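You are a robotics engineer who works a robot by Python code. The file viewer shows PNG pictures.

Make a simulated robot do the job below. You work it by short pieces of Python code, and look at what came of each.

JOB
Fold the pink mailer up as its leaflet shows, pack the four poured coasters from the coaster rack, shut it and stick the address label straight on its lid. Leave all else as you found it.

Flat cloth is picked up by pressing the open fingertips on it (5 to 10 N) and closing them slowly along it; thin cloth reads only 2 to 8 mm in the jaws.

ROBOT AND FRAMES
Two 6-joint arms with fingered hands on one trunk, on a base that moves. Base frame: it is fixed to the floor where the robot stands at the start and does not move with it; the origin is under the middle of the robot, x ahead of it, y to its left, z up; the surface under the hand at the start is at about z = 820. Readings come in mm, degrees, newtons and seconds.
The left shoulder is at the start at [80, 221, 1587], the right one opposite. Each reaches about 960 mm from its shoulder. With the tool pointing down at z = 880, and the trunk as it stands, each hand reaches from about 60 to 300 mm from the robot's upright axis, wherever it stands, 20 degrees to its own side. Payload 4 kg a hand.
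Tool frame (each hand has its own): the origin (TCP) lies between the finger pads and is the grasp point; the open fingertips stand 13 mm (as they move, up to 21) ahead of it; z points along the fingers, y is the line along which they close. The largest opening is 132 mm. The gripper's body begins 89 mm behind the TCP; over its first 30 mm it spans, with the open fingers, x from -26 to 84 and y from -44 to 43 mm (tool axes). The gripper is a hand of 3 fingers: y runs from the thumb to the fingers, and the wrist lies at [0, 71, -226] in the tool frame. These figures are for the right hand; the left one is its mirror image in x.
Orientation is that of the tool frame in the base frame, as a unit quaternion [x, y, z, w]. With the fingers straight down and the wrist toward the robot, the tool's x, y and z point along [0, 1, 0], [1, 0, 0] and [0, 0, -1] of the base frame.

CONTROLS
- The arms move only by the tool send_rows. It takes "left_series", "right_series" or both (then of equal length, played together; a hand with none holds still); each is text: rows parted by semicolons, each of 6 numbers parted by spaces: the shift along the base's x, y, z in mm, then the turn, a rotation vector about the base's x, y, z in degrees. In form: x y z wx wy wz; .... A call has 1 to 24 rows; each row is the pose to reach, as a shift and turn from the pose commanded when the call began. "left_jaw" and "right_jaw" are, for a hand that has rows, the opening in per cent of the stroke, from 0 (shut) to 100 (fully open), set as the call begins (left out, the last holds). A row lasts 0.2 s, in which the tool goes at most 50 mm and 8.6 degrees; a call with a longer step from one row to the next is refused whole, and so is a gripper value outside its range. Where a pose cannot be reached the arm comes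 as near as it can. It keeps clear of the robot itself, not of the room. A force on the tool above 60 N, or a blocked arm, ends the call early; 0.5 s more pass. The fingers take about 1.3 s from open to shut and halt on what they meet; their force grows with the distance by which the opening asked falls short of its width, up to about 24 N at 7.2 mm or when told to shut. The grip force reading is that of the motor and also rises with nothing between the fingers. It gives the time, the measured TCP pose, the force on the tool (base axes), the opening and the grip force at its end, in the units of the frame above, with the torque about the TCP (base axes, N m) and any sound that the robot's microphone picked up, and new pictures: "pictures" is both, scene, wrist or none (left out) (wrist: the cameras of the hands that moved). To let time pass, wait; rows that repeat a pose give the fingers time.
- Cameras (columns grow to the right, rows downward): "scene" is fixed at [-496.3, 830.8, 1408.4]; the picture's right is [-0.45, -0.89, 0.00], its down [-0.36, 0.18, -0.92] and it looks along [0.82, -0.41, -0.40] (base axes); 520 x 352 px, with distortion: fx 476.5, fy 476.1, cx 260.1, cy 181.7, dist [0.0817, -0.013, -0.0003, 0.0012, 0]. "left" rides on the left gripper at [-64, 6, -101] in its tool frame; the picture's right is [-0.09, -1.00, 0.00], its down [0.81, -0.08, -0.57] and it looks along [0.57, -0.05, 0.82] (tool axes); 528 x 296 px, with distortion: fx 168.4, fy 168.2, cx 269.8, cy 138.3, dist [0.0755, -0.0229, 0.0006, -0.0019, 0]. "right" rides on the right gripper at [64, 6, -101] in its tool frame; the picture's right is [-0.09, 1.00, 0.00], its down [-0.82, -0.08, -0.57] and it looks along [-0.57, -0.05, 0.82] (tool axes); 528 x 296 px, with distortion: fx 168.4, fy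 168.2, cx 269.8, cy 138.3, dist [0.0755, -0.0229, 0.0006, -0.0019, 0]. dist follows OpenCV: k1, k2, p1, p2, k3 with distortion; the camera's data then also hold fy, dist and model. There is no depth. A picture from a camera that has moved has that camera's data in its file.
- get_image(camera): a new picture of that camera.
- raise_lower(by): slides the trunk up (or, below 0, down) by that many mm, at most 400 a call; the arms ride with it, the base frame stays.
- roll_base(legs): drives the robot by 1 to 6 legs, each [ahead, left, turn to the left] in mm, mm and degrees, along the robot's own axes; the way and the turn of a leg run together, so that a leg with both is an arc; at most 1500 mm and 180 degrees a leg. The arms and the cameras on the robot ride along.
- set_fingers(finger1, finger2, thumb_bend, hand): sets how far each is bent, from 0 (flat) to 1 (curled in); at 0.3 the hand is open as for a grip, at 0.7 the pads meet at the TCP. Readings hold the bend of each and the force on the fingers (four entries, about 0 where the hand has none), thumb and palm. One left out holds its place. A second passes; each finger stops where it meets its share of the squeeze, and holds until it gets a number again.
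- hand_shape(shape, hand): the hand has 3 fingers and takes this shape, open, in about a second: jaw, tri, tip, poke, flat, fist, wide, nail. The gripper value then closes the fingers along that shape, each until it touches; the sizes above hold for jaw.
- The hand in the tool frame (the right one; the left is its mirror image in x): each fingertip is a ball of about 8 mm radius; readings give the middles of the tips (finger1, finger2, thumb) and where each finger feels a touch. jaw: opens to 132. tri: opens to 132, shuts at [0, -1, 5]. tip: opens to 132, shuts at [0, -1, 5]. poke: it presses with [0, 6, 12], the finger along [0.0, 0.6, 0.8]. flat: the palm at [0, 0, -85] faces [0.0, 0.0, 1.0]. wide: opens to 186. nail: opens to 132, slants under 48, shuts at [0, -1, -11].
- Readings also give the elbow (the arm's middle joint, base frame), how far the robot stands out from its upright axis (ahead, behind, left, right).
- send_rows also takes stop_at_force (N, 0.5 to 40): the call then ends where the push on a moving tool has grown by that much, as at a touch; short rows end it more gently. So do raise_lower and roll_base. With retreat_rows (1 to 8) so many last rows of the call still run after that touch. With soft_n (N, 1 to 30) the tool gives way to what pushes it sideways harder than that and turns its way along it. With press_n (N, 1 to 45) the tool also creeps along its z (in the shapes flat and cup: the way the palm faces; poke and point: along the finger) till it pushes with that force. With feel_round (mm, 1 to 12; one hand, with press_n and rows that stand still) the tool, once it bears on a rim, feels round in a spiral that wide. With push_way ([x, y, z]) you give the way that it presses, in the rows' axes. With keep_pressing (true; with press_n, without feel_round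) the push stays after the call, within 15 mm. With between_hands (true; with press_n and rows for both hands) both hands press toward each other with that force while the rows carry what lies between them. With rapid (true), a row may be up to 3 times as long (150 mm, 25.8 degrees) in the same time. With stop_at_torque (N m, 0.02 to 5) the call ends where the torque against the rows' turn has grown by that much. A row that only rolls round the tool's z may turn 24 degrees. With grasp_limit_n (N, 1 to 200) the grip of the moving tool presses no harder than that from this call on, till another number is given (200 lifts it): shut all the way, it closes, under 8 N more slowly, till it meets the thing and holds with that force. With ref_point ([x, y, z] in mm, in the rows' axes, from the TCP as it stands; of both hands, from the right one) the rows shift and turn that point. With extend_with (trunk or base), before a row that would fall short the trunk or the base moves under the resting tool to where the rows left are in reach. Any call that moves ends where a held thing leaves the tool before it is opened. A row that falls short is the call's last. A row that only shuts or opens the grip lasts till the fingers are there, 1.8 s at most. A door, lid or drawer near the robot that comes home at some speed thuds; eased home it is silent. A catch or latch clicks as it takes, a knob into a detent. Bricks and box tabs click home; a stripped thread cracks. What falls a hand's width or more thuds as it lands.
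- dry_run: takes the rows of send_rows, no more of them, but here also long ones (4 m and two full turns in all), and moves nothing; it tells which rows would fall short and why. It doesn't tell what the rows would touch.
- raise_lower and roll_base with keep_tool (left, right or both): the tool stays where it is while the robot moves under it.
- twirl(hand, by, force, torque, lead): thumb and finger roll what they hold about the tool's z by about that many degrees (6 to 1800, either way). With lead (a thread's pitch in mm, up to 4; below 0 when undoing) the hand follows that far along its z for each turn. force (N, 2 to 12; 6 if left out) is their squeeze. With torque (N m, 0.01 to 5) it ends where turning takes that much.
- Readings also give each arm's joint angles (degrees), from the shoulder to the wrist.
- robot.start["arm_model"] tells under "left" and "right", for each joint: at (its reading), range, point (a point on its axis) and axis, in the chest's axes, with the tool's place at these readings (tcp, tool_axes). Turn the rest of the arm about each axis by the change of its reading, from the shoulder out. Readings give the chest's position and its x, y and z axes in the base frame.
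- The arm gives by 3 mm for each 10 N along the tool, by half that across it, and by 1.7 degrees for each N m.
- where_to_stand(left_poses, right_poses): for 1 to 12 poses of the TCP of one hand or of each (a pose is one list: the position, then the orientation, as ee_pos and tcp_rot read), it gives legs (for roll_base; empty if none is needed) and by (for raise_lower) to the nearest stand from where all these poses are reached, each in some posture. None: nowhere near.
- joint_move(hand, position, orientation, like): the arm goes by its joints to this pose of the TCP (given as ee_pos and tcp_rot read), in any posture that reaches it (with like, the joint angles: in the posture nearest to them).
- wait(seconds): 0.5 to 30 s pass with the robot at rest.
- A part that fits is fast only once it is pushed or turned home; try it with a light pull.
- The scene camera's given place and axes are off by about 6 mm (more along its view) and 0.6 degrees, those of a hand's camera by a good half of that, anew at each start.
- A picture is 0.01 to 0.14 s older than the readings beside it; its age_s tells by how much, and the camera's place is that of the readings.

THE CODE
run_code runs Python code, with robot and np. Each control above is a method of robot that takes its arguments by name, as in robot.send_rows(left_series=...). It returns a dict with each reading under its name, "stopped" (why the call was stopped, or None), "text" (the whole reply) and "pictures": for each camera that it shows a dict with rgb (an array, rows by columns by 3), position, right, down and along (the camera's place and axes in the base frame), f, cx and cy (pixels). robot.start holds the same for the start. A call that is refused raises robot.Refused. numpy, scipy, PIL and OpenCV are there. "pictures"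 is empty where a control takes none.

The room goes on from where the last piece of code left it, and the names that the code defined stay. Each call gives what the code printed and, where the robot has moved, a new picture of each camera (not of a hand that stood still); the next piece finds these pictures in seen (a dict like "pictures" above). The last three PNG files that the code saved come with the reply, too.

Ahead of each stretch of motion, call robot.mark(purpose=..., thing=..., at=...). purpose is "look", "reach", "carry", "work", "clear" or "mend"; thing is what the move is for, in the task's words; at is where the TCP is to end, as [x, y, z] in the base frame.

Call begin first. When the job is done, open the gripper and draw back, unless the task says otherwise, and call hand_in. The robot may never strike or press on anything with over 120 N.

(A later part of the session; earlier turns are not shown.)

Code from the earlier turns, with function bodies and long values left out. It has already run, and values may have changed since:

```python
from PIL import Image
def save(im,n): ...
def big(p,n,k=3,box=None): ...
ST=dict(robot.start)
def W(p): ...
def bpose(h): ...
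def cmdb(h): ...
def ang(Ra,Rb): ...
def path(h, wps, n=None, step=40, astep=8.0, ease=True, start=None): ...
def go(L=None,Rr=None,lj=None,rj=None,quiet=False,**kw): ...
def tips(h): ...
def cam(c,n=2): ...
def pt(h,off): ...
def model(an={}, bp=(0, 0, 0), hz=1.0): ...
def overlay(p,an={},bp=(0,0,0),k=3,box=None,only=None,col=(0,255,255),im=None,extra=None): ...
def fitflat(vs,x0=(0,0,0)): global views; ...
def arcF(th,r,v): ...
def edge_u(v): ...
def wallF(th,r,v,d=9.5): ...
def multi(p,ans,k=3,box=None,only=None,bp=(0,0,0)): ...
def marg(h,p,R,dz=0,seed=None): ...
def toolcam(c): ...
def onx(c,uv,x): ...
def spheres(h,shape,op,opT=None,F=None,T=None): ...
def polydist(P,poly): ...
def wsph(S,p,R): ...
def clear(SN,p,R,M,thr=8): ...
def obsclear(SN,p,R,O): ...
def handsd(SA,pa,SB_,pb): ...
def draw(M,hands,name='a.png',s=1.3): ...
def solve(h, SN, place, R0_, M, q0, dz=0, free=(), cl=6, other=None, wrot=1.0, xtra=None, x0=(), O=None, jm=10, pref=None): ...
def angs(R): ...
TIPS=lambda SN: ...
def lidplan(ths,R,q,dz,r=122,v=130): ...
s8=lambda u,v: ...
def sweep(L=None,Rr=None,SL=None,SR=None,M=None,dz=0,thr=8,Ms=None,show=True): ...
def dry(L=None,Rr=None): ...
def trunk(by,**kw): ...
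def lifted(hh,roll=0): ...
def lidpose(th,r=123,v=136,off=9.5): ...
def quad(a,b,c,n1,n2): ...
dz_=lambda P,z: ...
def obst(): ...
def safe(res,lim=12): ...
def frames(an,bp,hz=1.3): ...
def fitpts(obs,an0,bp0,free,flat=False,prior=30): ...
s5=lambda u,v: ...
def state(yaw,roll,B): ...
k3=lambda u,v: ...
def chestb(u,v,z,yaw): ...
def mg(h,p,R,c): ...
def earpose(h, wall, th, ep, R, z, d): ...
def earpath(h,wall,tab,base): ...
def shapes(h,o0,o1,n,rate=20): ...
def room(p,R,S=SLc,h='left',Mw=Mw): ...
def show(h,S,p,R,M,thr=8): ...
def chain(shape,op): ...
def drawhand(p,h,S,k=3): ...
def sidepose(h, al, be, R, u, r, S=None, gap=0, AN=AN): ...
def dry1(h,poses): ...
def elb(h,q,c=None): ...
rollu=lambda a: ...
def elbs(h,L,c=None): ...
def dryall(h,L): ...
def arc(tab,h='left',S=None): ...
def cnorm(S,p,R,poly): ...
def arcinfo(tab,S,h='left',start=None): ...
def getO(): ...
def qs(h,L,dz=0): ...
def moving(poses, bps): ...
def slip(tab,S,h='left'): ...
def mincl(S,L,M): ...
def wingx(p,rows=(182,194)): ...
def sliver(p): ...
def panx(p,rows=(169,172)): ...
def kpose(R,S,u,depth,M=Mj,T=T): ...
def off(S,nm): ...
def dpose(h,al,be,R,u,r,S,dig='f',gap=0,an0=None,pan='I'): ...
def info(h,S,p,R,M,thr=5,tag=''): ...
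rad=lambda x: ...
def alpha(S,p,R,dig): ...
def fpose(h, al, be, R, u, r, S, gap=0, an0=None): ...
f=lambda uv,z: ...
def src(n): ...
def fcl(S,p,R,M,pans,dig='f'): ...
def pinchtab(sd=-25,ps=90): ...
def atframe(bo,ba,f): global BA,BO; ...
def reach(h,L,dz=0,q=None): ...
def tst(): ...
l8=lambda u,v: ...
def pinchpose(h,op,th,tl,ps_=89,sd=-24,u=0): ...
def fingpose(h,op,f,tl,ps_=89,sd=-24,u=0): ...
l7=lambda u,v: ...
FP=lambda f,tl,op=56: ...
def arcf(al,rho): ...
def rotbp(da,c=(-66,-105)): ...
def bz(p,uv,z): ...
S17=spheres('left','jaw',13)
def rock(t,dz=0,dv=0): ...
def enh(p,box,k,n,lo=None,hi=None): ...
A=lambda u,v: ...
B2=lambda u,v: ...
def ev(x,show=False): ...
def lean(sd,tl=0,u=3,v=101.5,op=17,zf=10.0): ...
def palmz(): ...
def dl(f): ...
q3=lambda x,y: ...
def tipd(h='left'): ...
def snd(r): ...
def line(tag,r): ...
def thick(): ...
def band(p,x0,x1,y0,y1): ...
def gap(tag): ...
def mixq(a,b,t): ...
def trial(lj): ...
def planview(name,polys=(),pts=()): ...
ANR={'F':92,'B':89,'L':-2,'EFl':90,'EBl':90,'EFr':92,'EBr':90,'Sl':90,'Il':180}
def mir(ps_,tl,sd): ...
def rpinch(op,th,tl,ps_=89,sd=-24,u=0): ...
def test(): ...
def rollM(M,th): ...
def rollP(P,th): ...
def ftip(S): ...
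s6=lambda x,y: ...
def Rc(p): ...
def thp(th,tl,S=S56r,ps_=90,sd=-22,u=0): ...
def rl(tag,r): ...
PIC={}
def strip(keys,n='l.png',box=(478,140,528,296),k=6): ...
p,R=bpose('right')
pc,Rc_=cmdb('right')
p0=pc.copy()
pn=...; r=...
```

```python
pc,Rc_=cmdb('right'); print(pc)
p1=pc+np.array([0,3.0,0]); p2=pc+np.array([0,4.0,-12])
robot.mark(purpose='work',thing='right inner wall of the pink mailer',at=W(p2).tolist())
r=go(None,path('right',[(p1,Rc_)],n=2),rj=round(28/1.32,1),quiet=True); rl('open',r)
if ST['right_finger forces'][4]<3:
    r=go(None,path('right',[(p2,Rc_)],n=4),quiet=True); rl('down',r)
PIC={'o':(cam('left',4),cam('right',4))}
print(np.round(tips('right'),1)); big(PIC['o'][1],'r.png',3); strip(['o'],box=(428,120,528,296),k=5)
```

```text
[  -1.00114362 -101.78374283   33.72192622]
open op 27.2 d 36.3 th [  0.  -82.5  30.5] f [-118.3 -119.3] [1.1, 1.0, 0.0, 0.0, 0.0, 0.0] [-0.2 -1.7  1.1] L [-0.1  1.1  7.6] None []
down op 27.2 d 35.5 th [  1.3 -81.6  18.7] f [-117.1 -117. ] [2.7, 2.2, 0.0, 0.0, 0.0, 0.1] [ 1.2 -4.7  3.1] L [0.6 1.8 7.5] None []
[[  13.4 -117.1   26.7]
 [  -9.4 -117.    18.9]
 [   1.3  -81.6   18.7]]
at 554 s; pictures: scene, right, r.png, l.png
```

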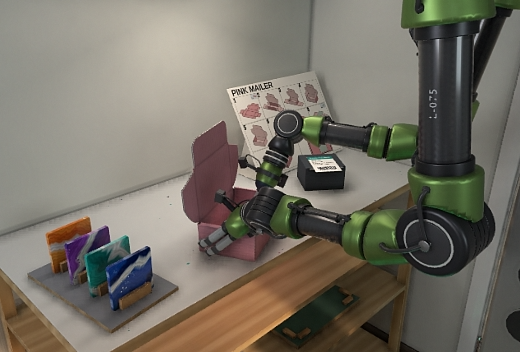

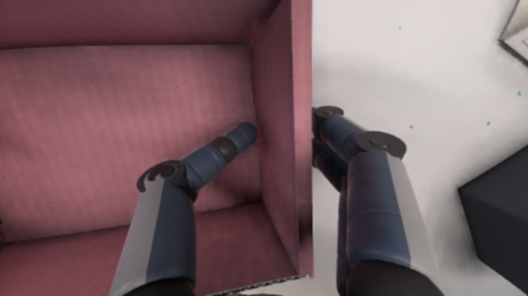

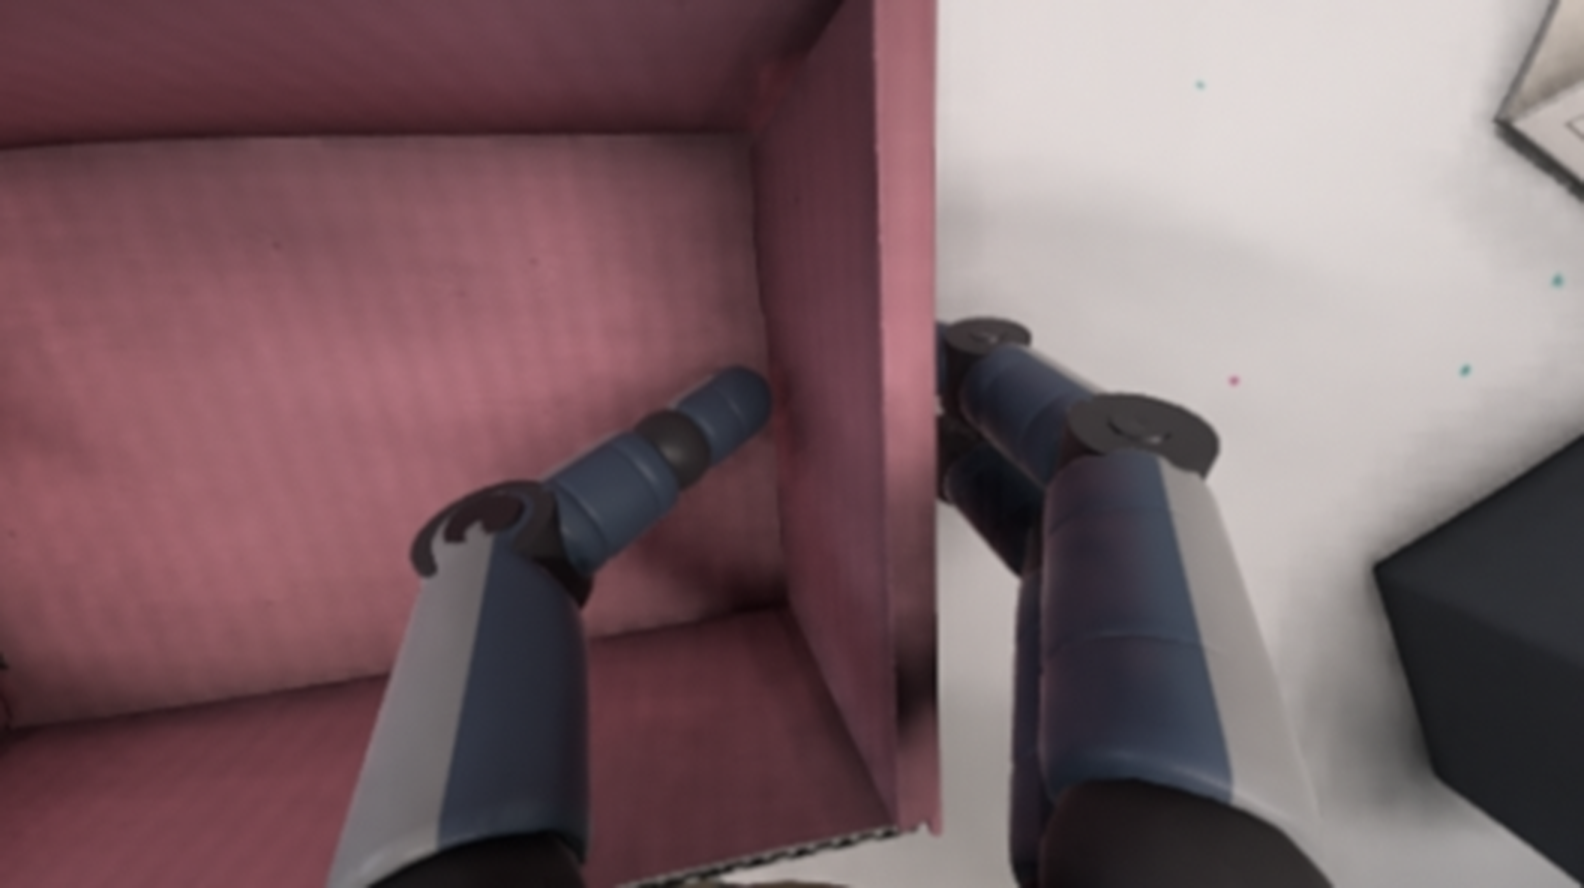

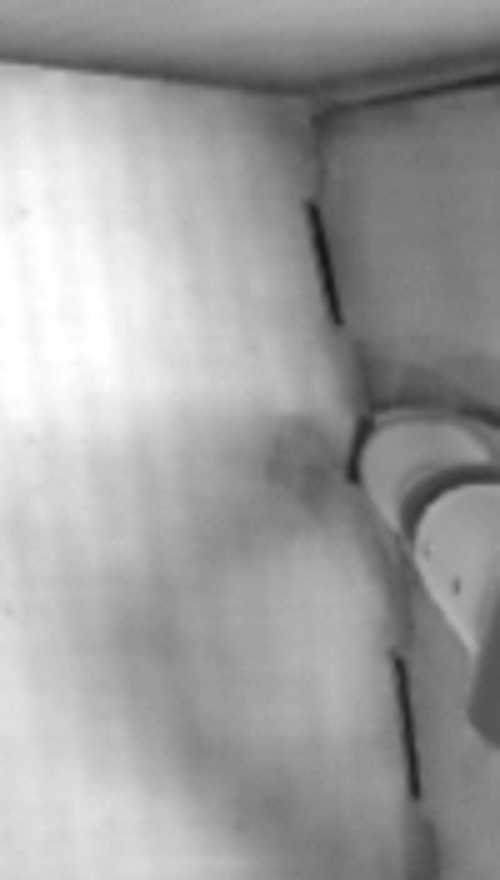

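```python
pc,Rc_=cmdb('right'); p0=pc.copy()
robot.mark(purpose='work',thing='right inner wall of the pink mailer',at=W(p0+[0,-9,0]).tolist())
for i,(op,dv) in enumerate([(21,-3.5),(17.5,-5),(14,-6.3),(10.5,-7.6)]):
    pn=p0+np.array([0,dv,1.0])
    r=go(None,path('right',[(pn,Rc_)],n=2),rj=round(op/1.32,1),quiet=True); rl(op,r)
    for l in r['text'].split('\n'):
        if l.split(':')[0] not in robot.start and 'touch' not in l: print('    ',l)
    PIC[op]=(cam('left',4),cam('right',4))
    if r['stopped'] or ST['right_finger forces'][4]>15 or snd(r): break
strip(list(PIC),box=(478,120,528,296),k=5); big(PIC[list(PIC)[-1]][1],'r.png',3)
```

```text
21 op 19.9 d 39.2 th [  2.4 -78.5  13.6] f [-117.2 -118.2] [0.8, 0.0, 0.0, 0.0, 1.3, 0.0] [ 0.3 -1.8  1.9] L [0.7 1.5 7.5] None []
     right joints allow a turn about the tool's z of: [70.0, -270.0]
     stops so far: 1, the hardest at 64 N
17.5 op 18.2 d 34.7 th [  1.3 -83.5  16.6] f [-117.6 -118.6] [1.5, 0.4, 0.0, 0.0, 0.0, 0.1] [-1.  -2.2 -0.2] L [-0.6  1.8  7.1] None []
     right joints allow a turn about the tool's z of: [70.0, -270.0]
     stops so far: 1, the hardest at 64 N
14 op 15.5 d 29.7 th [  2.2 -87.3  17. ] f [-116.6 -117.4] [3.6, 2.8, 0.1, 0.1, 4.9, 0.1] [ 0.3 -2.7 -0.4] L [0.3 1.9 8. ] None []
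     right joints allow a turn about the tool's z of: [70.0, -270.0]
     stops so far: 1, the hardest at 64 N
10.5 op 11.9 d 22.3 th [  1.  -93.6  18.6] f [-115.8 -115.9] [4.8, 4.1, 0.0, 0.0, 6.3, 0.1] [ 0.5 -2.   0.4] L [-0.1  2.1  8. ] None []
     right joints allow a turn about the tool's z of: [70.0, -270.0]
     stops so far: 1, the hardest at 64 N
at 558 s; pictures: scene, right, l.png, r.png
```

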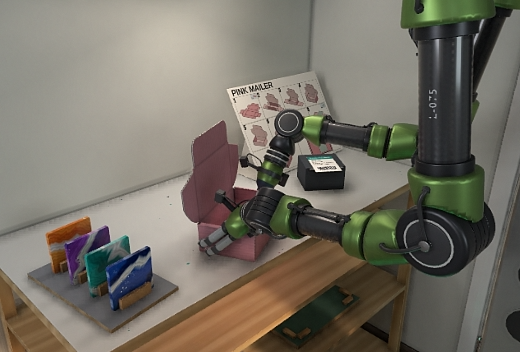

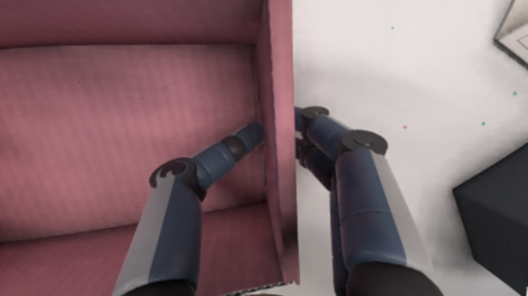

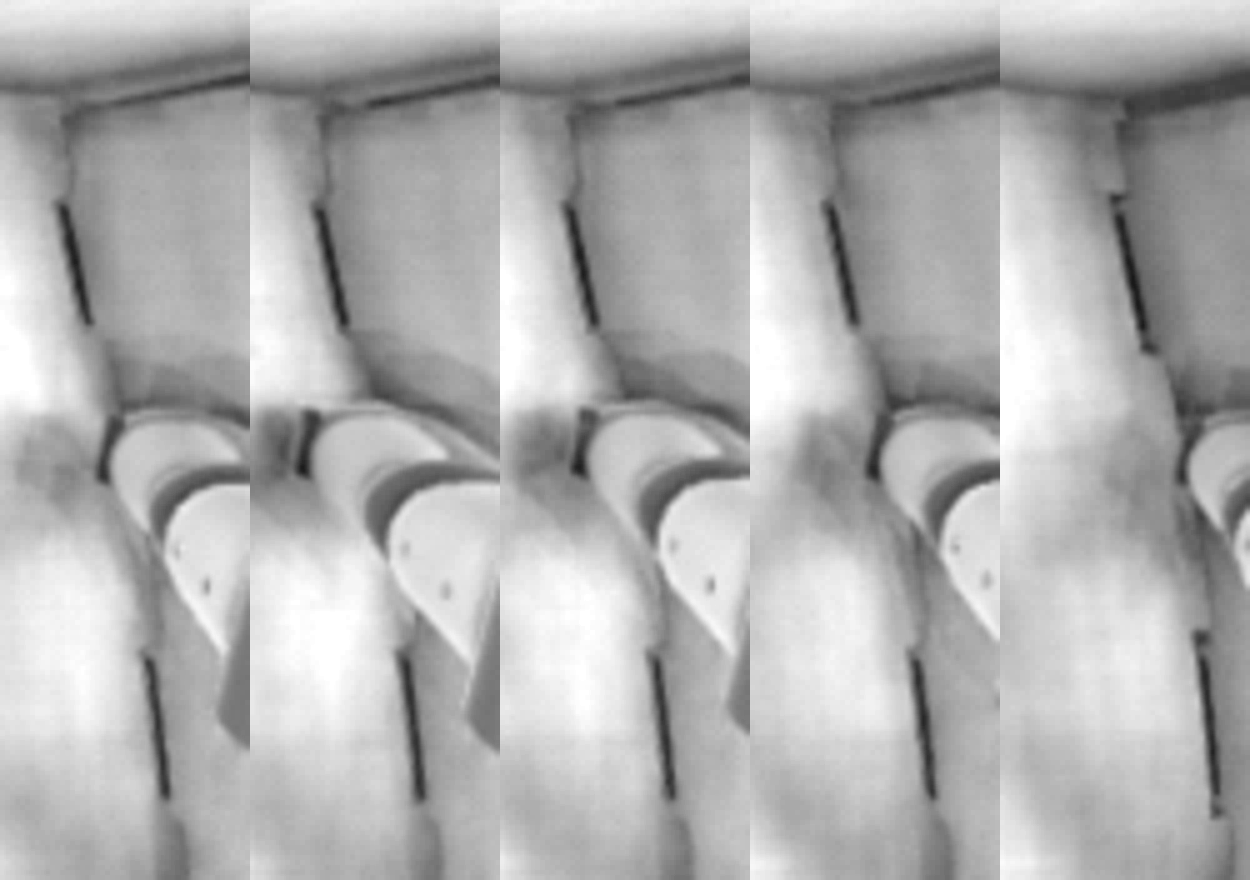

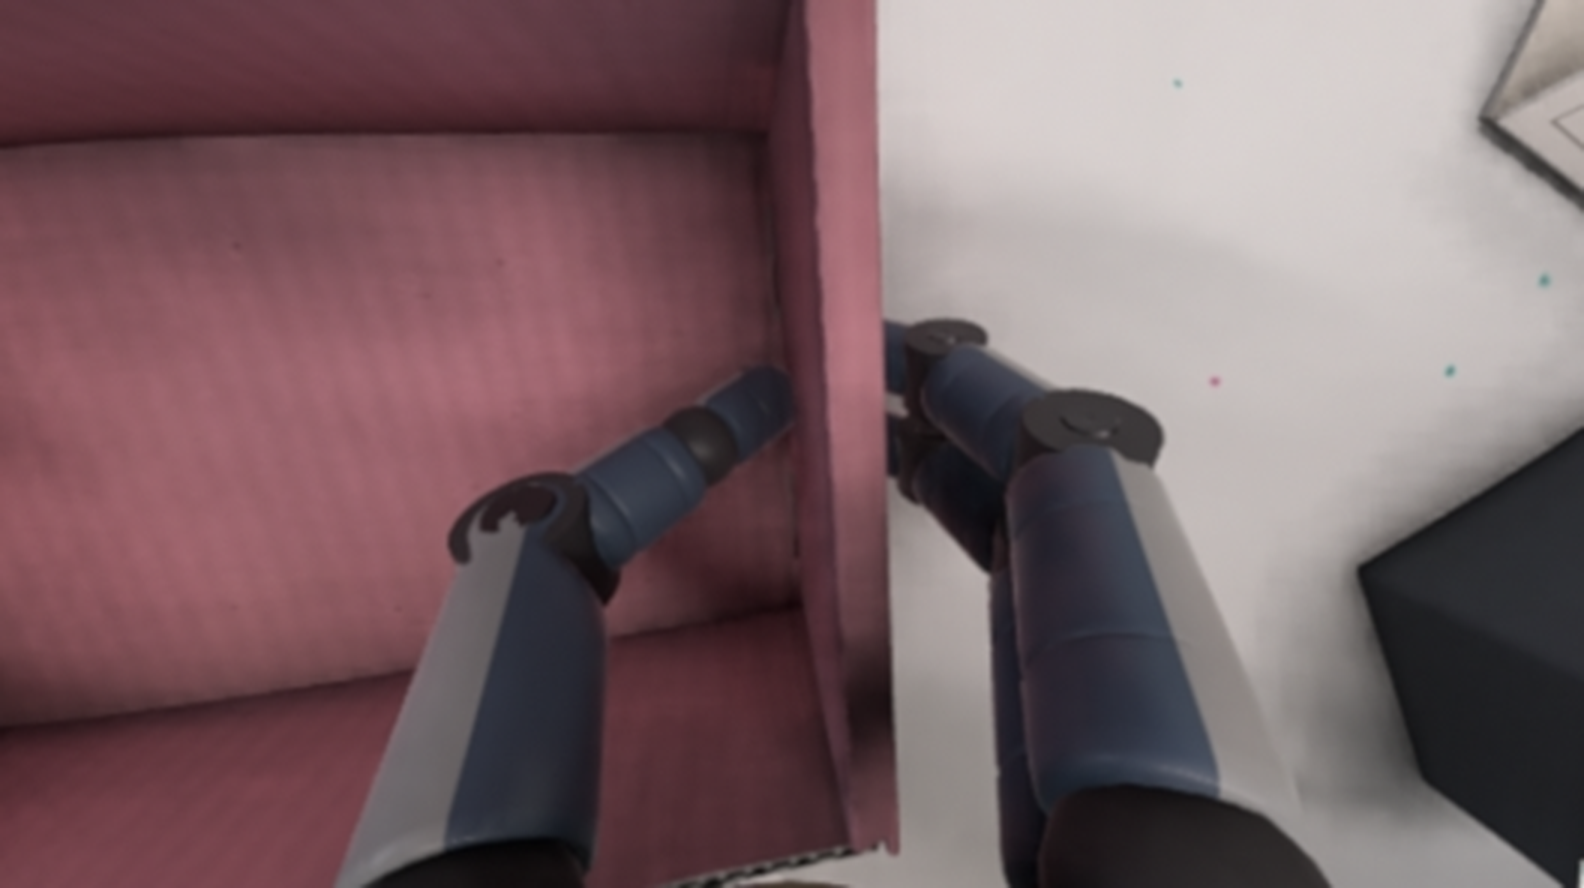

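```python
print(r['text'])
pl_=cam('left',16)
def col(p,box,k,g=0.7):
    a=np.array(Image.fromarray(p['rgb']).crop(box).resize(((box[2]-box[0])*k,(box[3]-box[1])*k),Image.BICUBIC)).astype(float)
    return (np.clip(a/np.percentile(a,99.5),0,1)**g*255).astype(np.uint8)
save(np.hstack([col(PIC[14][0],(483,130,528,200),14),col(pl_,(483,130,528,200),14)]),'l.png')
save(np.hstack([col(PIC[14][0],(493,235,528,296),16),col(pl_,(493,235,528,296),16)]),'l2.png')
```

```text
clock: 557.6
left_ee_pos: [387.2, 512.5, 844.5]
left_tcp_rot: [-0.356, 0.84, 0.139, 0.386]
left_force: [-1.5, 1.5, 8.0]
left_moment: [-0.54, 0.41, -0.22]
left_opening: 8.5
left_grip_force: 24.0
left_shape: jaw
left_bend: [0.7, 0.7, 0.68]
left_finger forces: [10.2, 10.6, 0.0, 0.0, 20.5, 8.3]
left_fingertips: [[-12.4, 9.7, 4.1], [12.1, 9.7, 4.2], [-0.1, -11.0, 2.9]]
left_touch: [[-11.5, 4.0, 4.2], [12.4, 5.2, 3.9], [0.0, -4.9, 2.9]]
left_joint angles: [-10.1, -17.9, 0.0, 98.6, 43.8, -28.7, 70.2]
left_elbow: [-102.4, 344.5, 1084.6]
right_ee_pos: [498.7, 331.4, 843.0]
right_tcp_rot: [0.902, 0.385, 0.193, 0.014]
right_force: [1.8, -1.1, 0.4]
right_moment: [0.02, -0.01, 0.0]
right_opening: 11.9
right_grip_force: 8.6
right_shape: jaw
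right_bend: [0.67, 0.68, 0.67]
right_finger forces: [4.8, 4.1, 0.0, 0.0, 6.3, 0.1]
right_fingertips: [[12.2, 12.7, 5.0], [-11.2, 11.0, 4.9], [0.1, -10.4, 2.4]]
right_touch: [[11.5, 7.4, 4.4], [-10.1, 6.0, 3.0], [-1.2, -3.1, 2.5]]
right_joint angles: [-15.6, 1.9, 0.0, 92.1, 31.5, -78.5, 78.2]
right_elbow: [215.6, 13.3, 1080.3]
right joints allow a turn about the tool's z of: [70.0, -270.0]
trunk travel left (down, up): [-705.0, 135.0]
robot x, y, heading: [5.5, 139.6, 28.0]
stands out: [564.0, 290.0, 304.0, 309.0]
chest position: [8.6, 137.0, 1452.2]
chest axes: [[0.882, 0.4713, -0.0011], [-0.4713, 0.882, -0.0001], [0.0009, 0.0006, 1.0]]
stops so far: 1, the hardest at 64 N
at 558 s; pictures: l.png, l2.png
```

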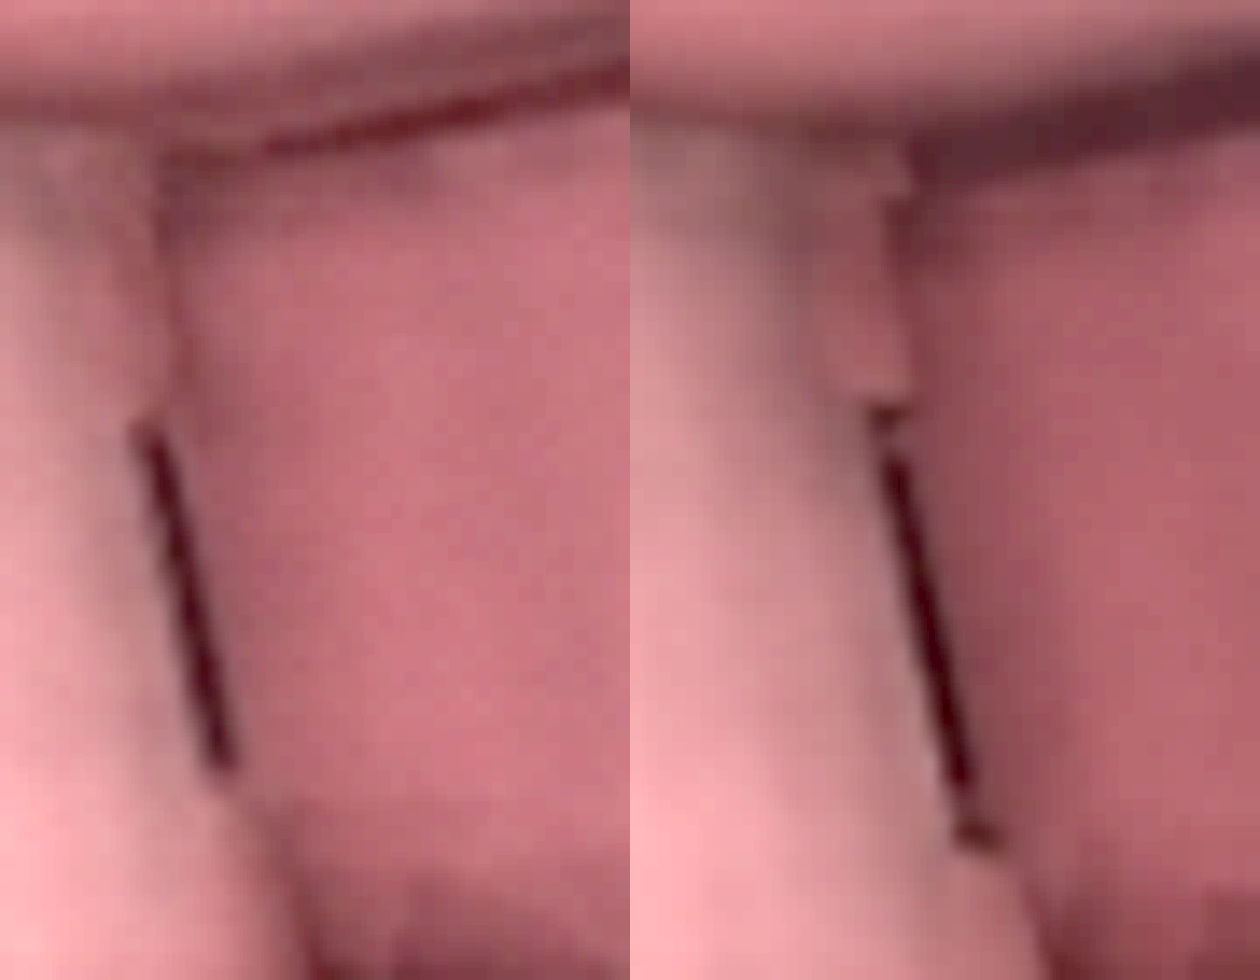

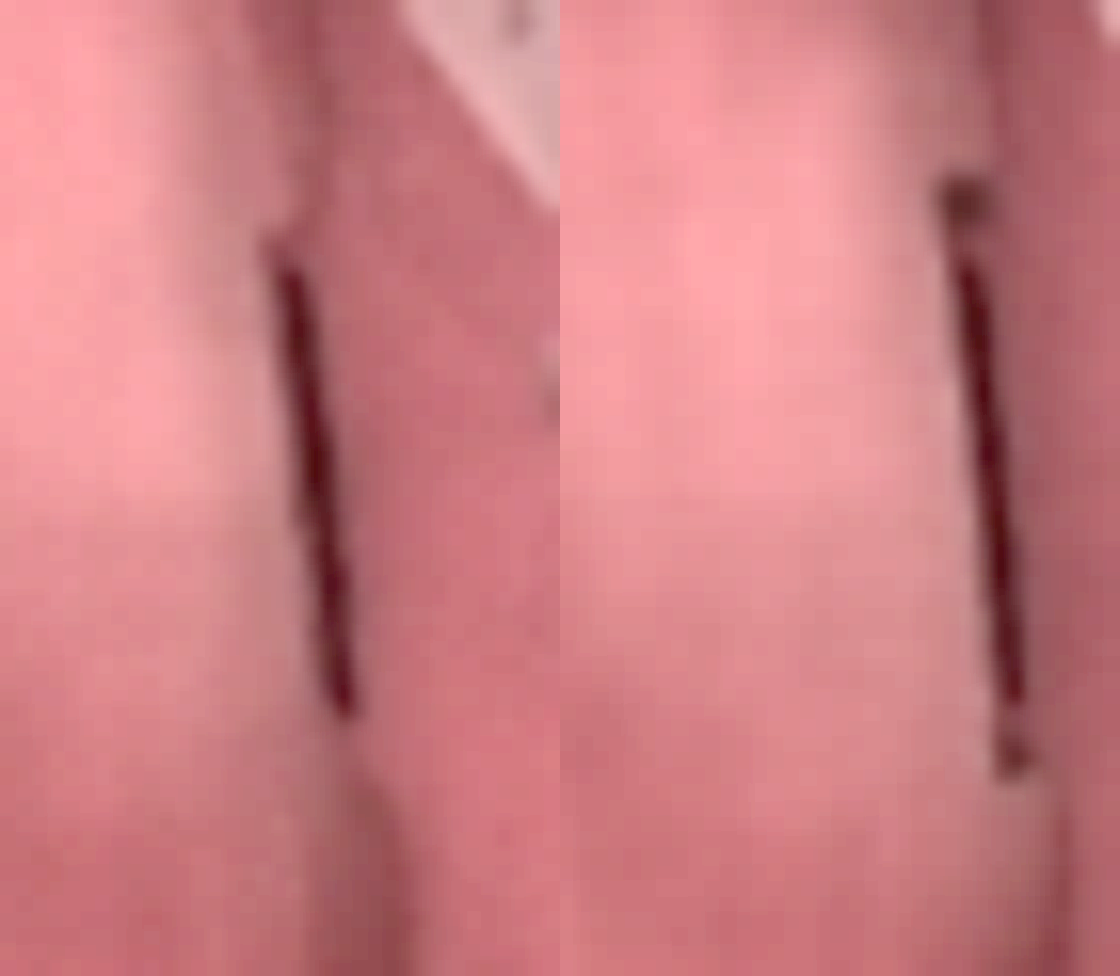

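```python
pc,Rc_=cmdb('right'); pn=pc+np.array([0,3.2,0])
robot.mark(purpose='work',thing='right inner wall of the pink mailer',at=W(pn).tolist())
PIC={'h':(pl_,None)}
r=go(None,path('right',[(pn,Rc_)],n=3),rj=round(18/1.32,1),quiet=True); rl(18,r)
PIC[18]=(cam('left',10),cam('right',4))
strip(list(PIC),box=(478,120,528,296),k=6); big(PIC[18][1],'r.png',3)
```

```text
18 op 17.5 d 28.2 th [  0.1 -89.9  18.3] f [-117.6 -118.7] [1.3, 1.0, 0.0, 0.0, 0.1, 0.0] [-0.  -2.6  0. ] L [-0.8  2.2  7.7] None ['heard: click, click']
at 559 s; pictures: scene, right, l.png, r.png
```

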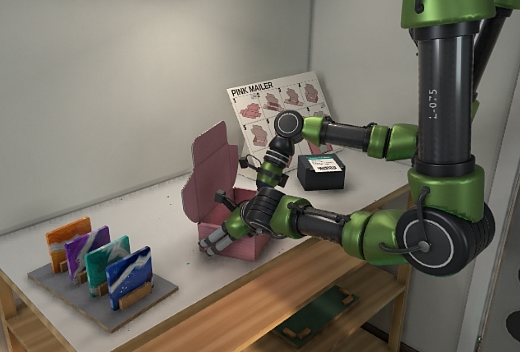

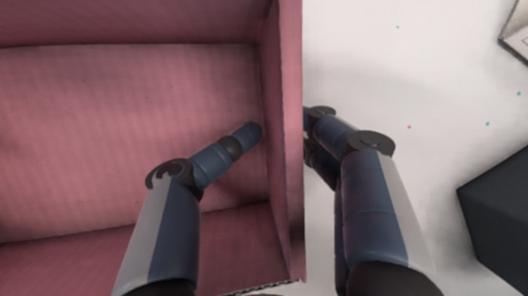

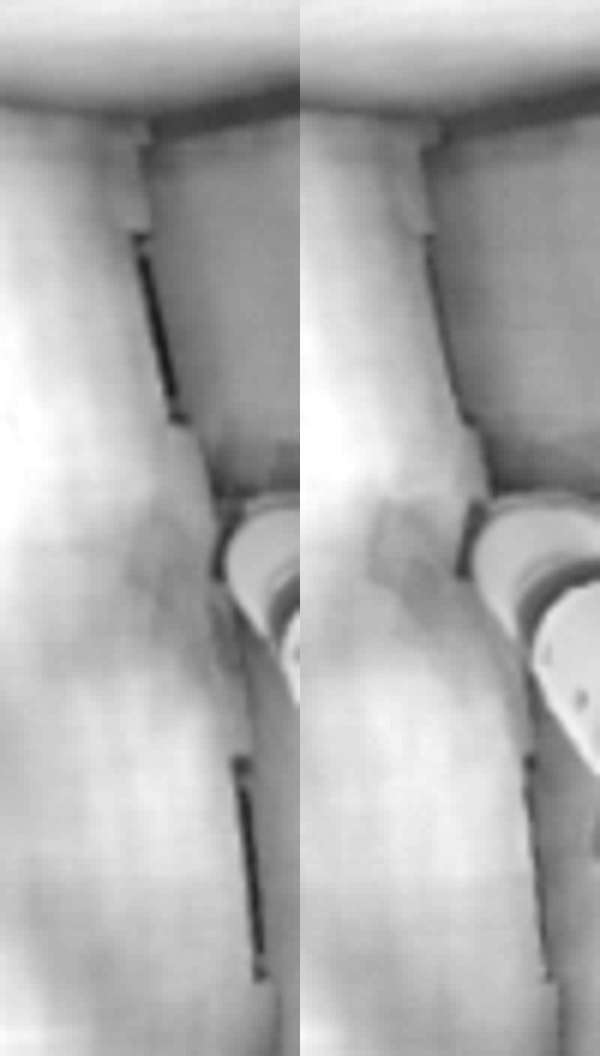

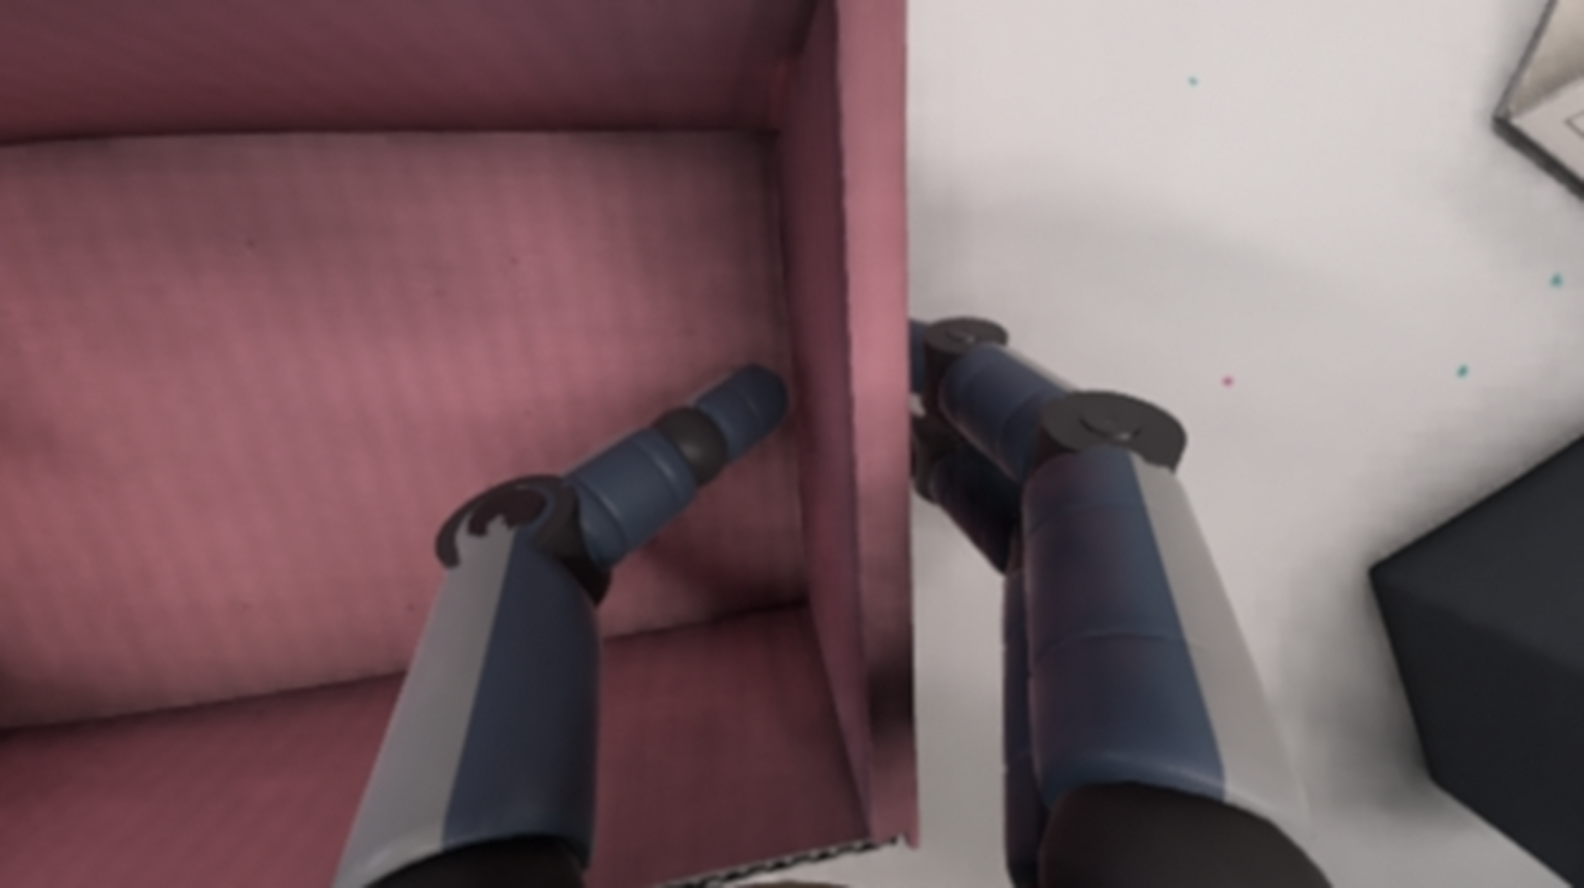

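```python
pc,Rc_=cmdb('right')
S34r=spheres('right','jaw',34)
Rv=mir(90,12,-16)
wps=[(np.array([-1,-103.5,26.]),mir(89,8,-20)),(np.array([-2,-104,60.]),mir(89,4,-20)),(np.array([-4,-100,92.]),mir(89,4,-20)),(np.array([-4,-65,92.]),mir(90,8,-18)),(np.array([-4,-42,62.]),Rv)]
L_=path('right',wps,step=20,astep=5)
ANR.update(Sr=90,Ir=180,EFr=90); M=model(ANR)
sweep(None,L_,S17,S34r,M,thr=6); print(dryall('right',L_))
```

```text
8 rows {'hands palm/th1': (37.3, 7)}
  end q {'left': [-10, -17, 97, 45, -28, 69], 'right': [-26, 5, 95, 26, -83, 94]}
every row is in reach
at 559 s; pictures: scene
```

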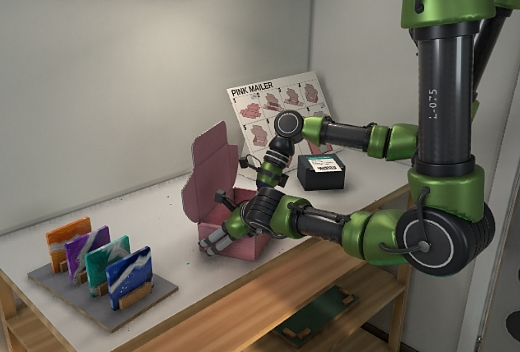

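```python
L1=path('right',wps[:1],n=2)+path('right',wps[1:3],step=20,astep=5,start=wps[0])
robot.mark(purpose='clear',thing='right side wall of the pink mailer',at=W(L1[-1][0]).tolist())
r=go(None,L1,rj=26); print(snd(r))
PIC['free']=(cam('left',10),cam('right',4))
strip(list(PIC),box=(478,120,528,296),k=6); save(overlay(PIC['free'][1],extra={k:M[k] for k in('Sr','F','B','base')},k=3),'r.png')
```

```text
t 560.6 stopped: None chest z 1452.2
  left box [ 44.3 104.6  24. ] err [-1.2 -1.2  4.4] 0.5 F [-0.2  1.8  7.2] open 8.5 ff [9.9, 10.5, 0.0, 0.1, 20.9, 8.0]
  right box [ -2.9 -96.8  92. ] err [1.1 3.2 0. ] 0.4 F [0.2 1.1 0.8] open 34.5 ff [0.1, 0.0, 0.0, 0.0, 0.0, 0.0]
     left_touch: [[-10.2, 4.5, 3.4], [11.9, 4.7, 3.5], [-0.2, -4.7, 3.7]]
     right joints allow a turn about the tool's z of: [80.0, -40.0]
     stops so far: 1, the hardest at 64 N
[]
at 561 s; pictures: scene, right, l.png, r.png
```

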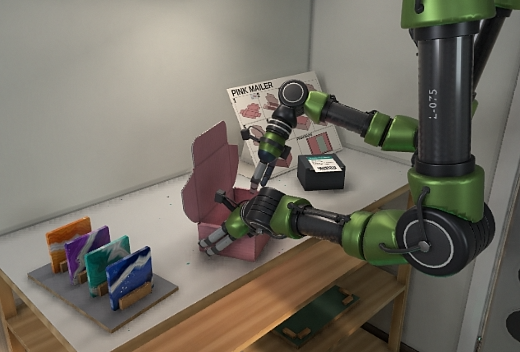

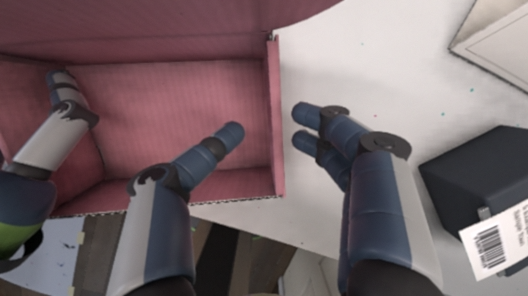

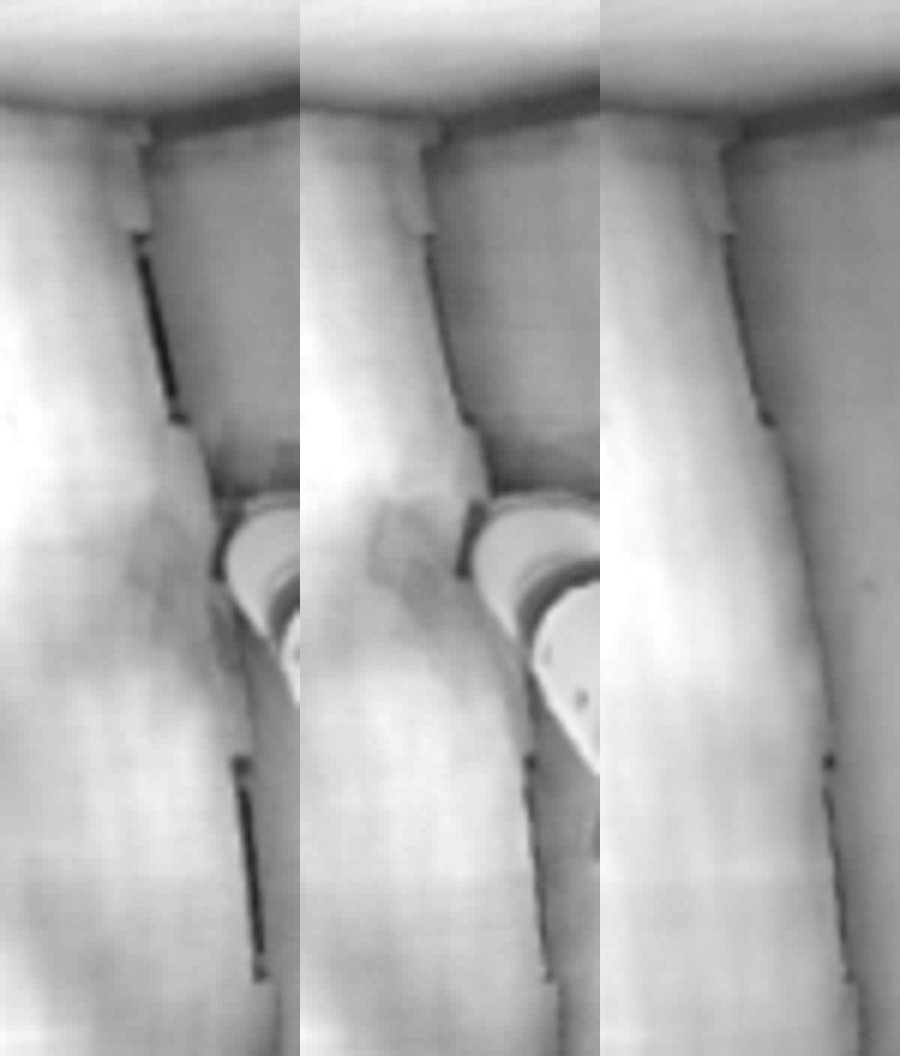

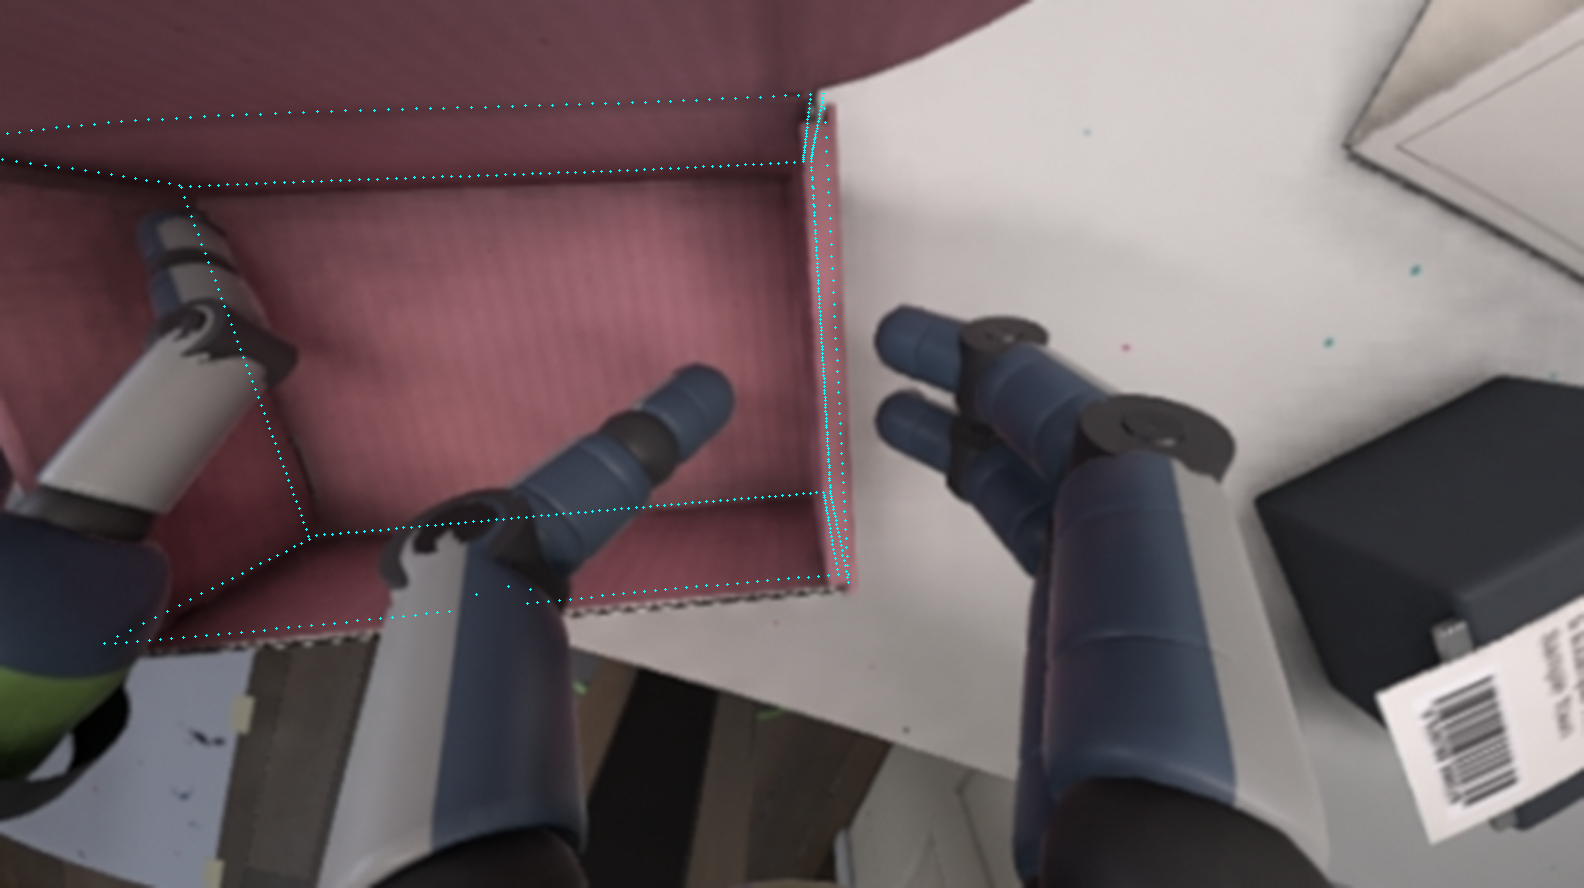

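```python
L2=path('right',[(np.array([-8,-70,92.]),mir(90,8,-18)),(np.array([-8,-42,62.]),Rv)],step=20,astep=5)
robot.mark(purpose='look',thing='left tabs of the pink mailer',at=W(L2[-1][0]).tolist())
r=go(None,L2)
pr_=cam('right',10); big(pr_,'r.png',3); save(col(pr_,(0,60,110,250),7),'r2.png')
print(np.round(tips('left'),1),tipd(),cmdb('left')[0],bpose('left')[0])
```

```text
t 561.9 stopped: None chest z 1452.6
  left box [ 44.3 104.6  24. ] err [-1.2 -1.2  4.4] 0.5 F [0.5 0.9 6.8] open 8.5 ff [9.9, 10.5, 0.0, 0.0, 21.1, 8.0]
  right box [ -6.3 -39.7  60.6] err [ 1.7  2.3 -1.4] 0.3 F [ 0.1 -0.1  0. ] open 34.5 ff [0.0, 0.0, 0.0, 0.0, 0.1, 0.0]
     left_touch: [[-11.4, 4.7, 4.2], [11.4, 4.7, 4.7], [0.2, -5.1, 3.6]]
     right joints allow a turn about the tool's z of: [60.0, -50.0]
     stops so far: 1, the hardest at 64 N
[[ 55.4 114.9  30.1]
 [ 39.2 113.7  11.8]
 [ 46.9  93.6  22.6]] 20.7 [ 45.59501743 105.81033108  19.6       ] [ 44.34975491 104.64872819  24.        ]
at 562 s; pictures: scene, right, r.png, r2.png
```

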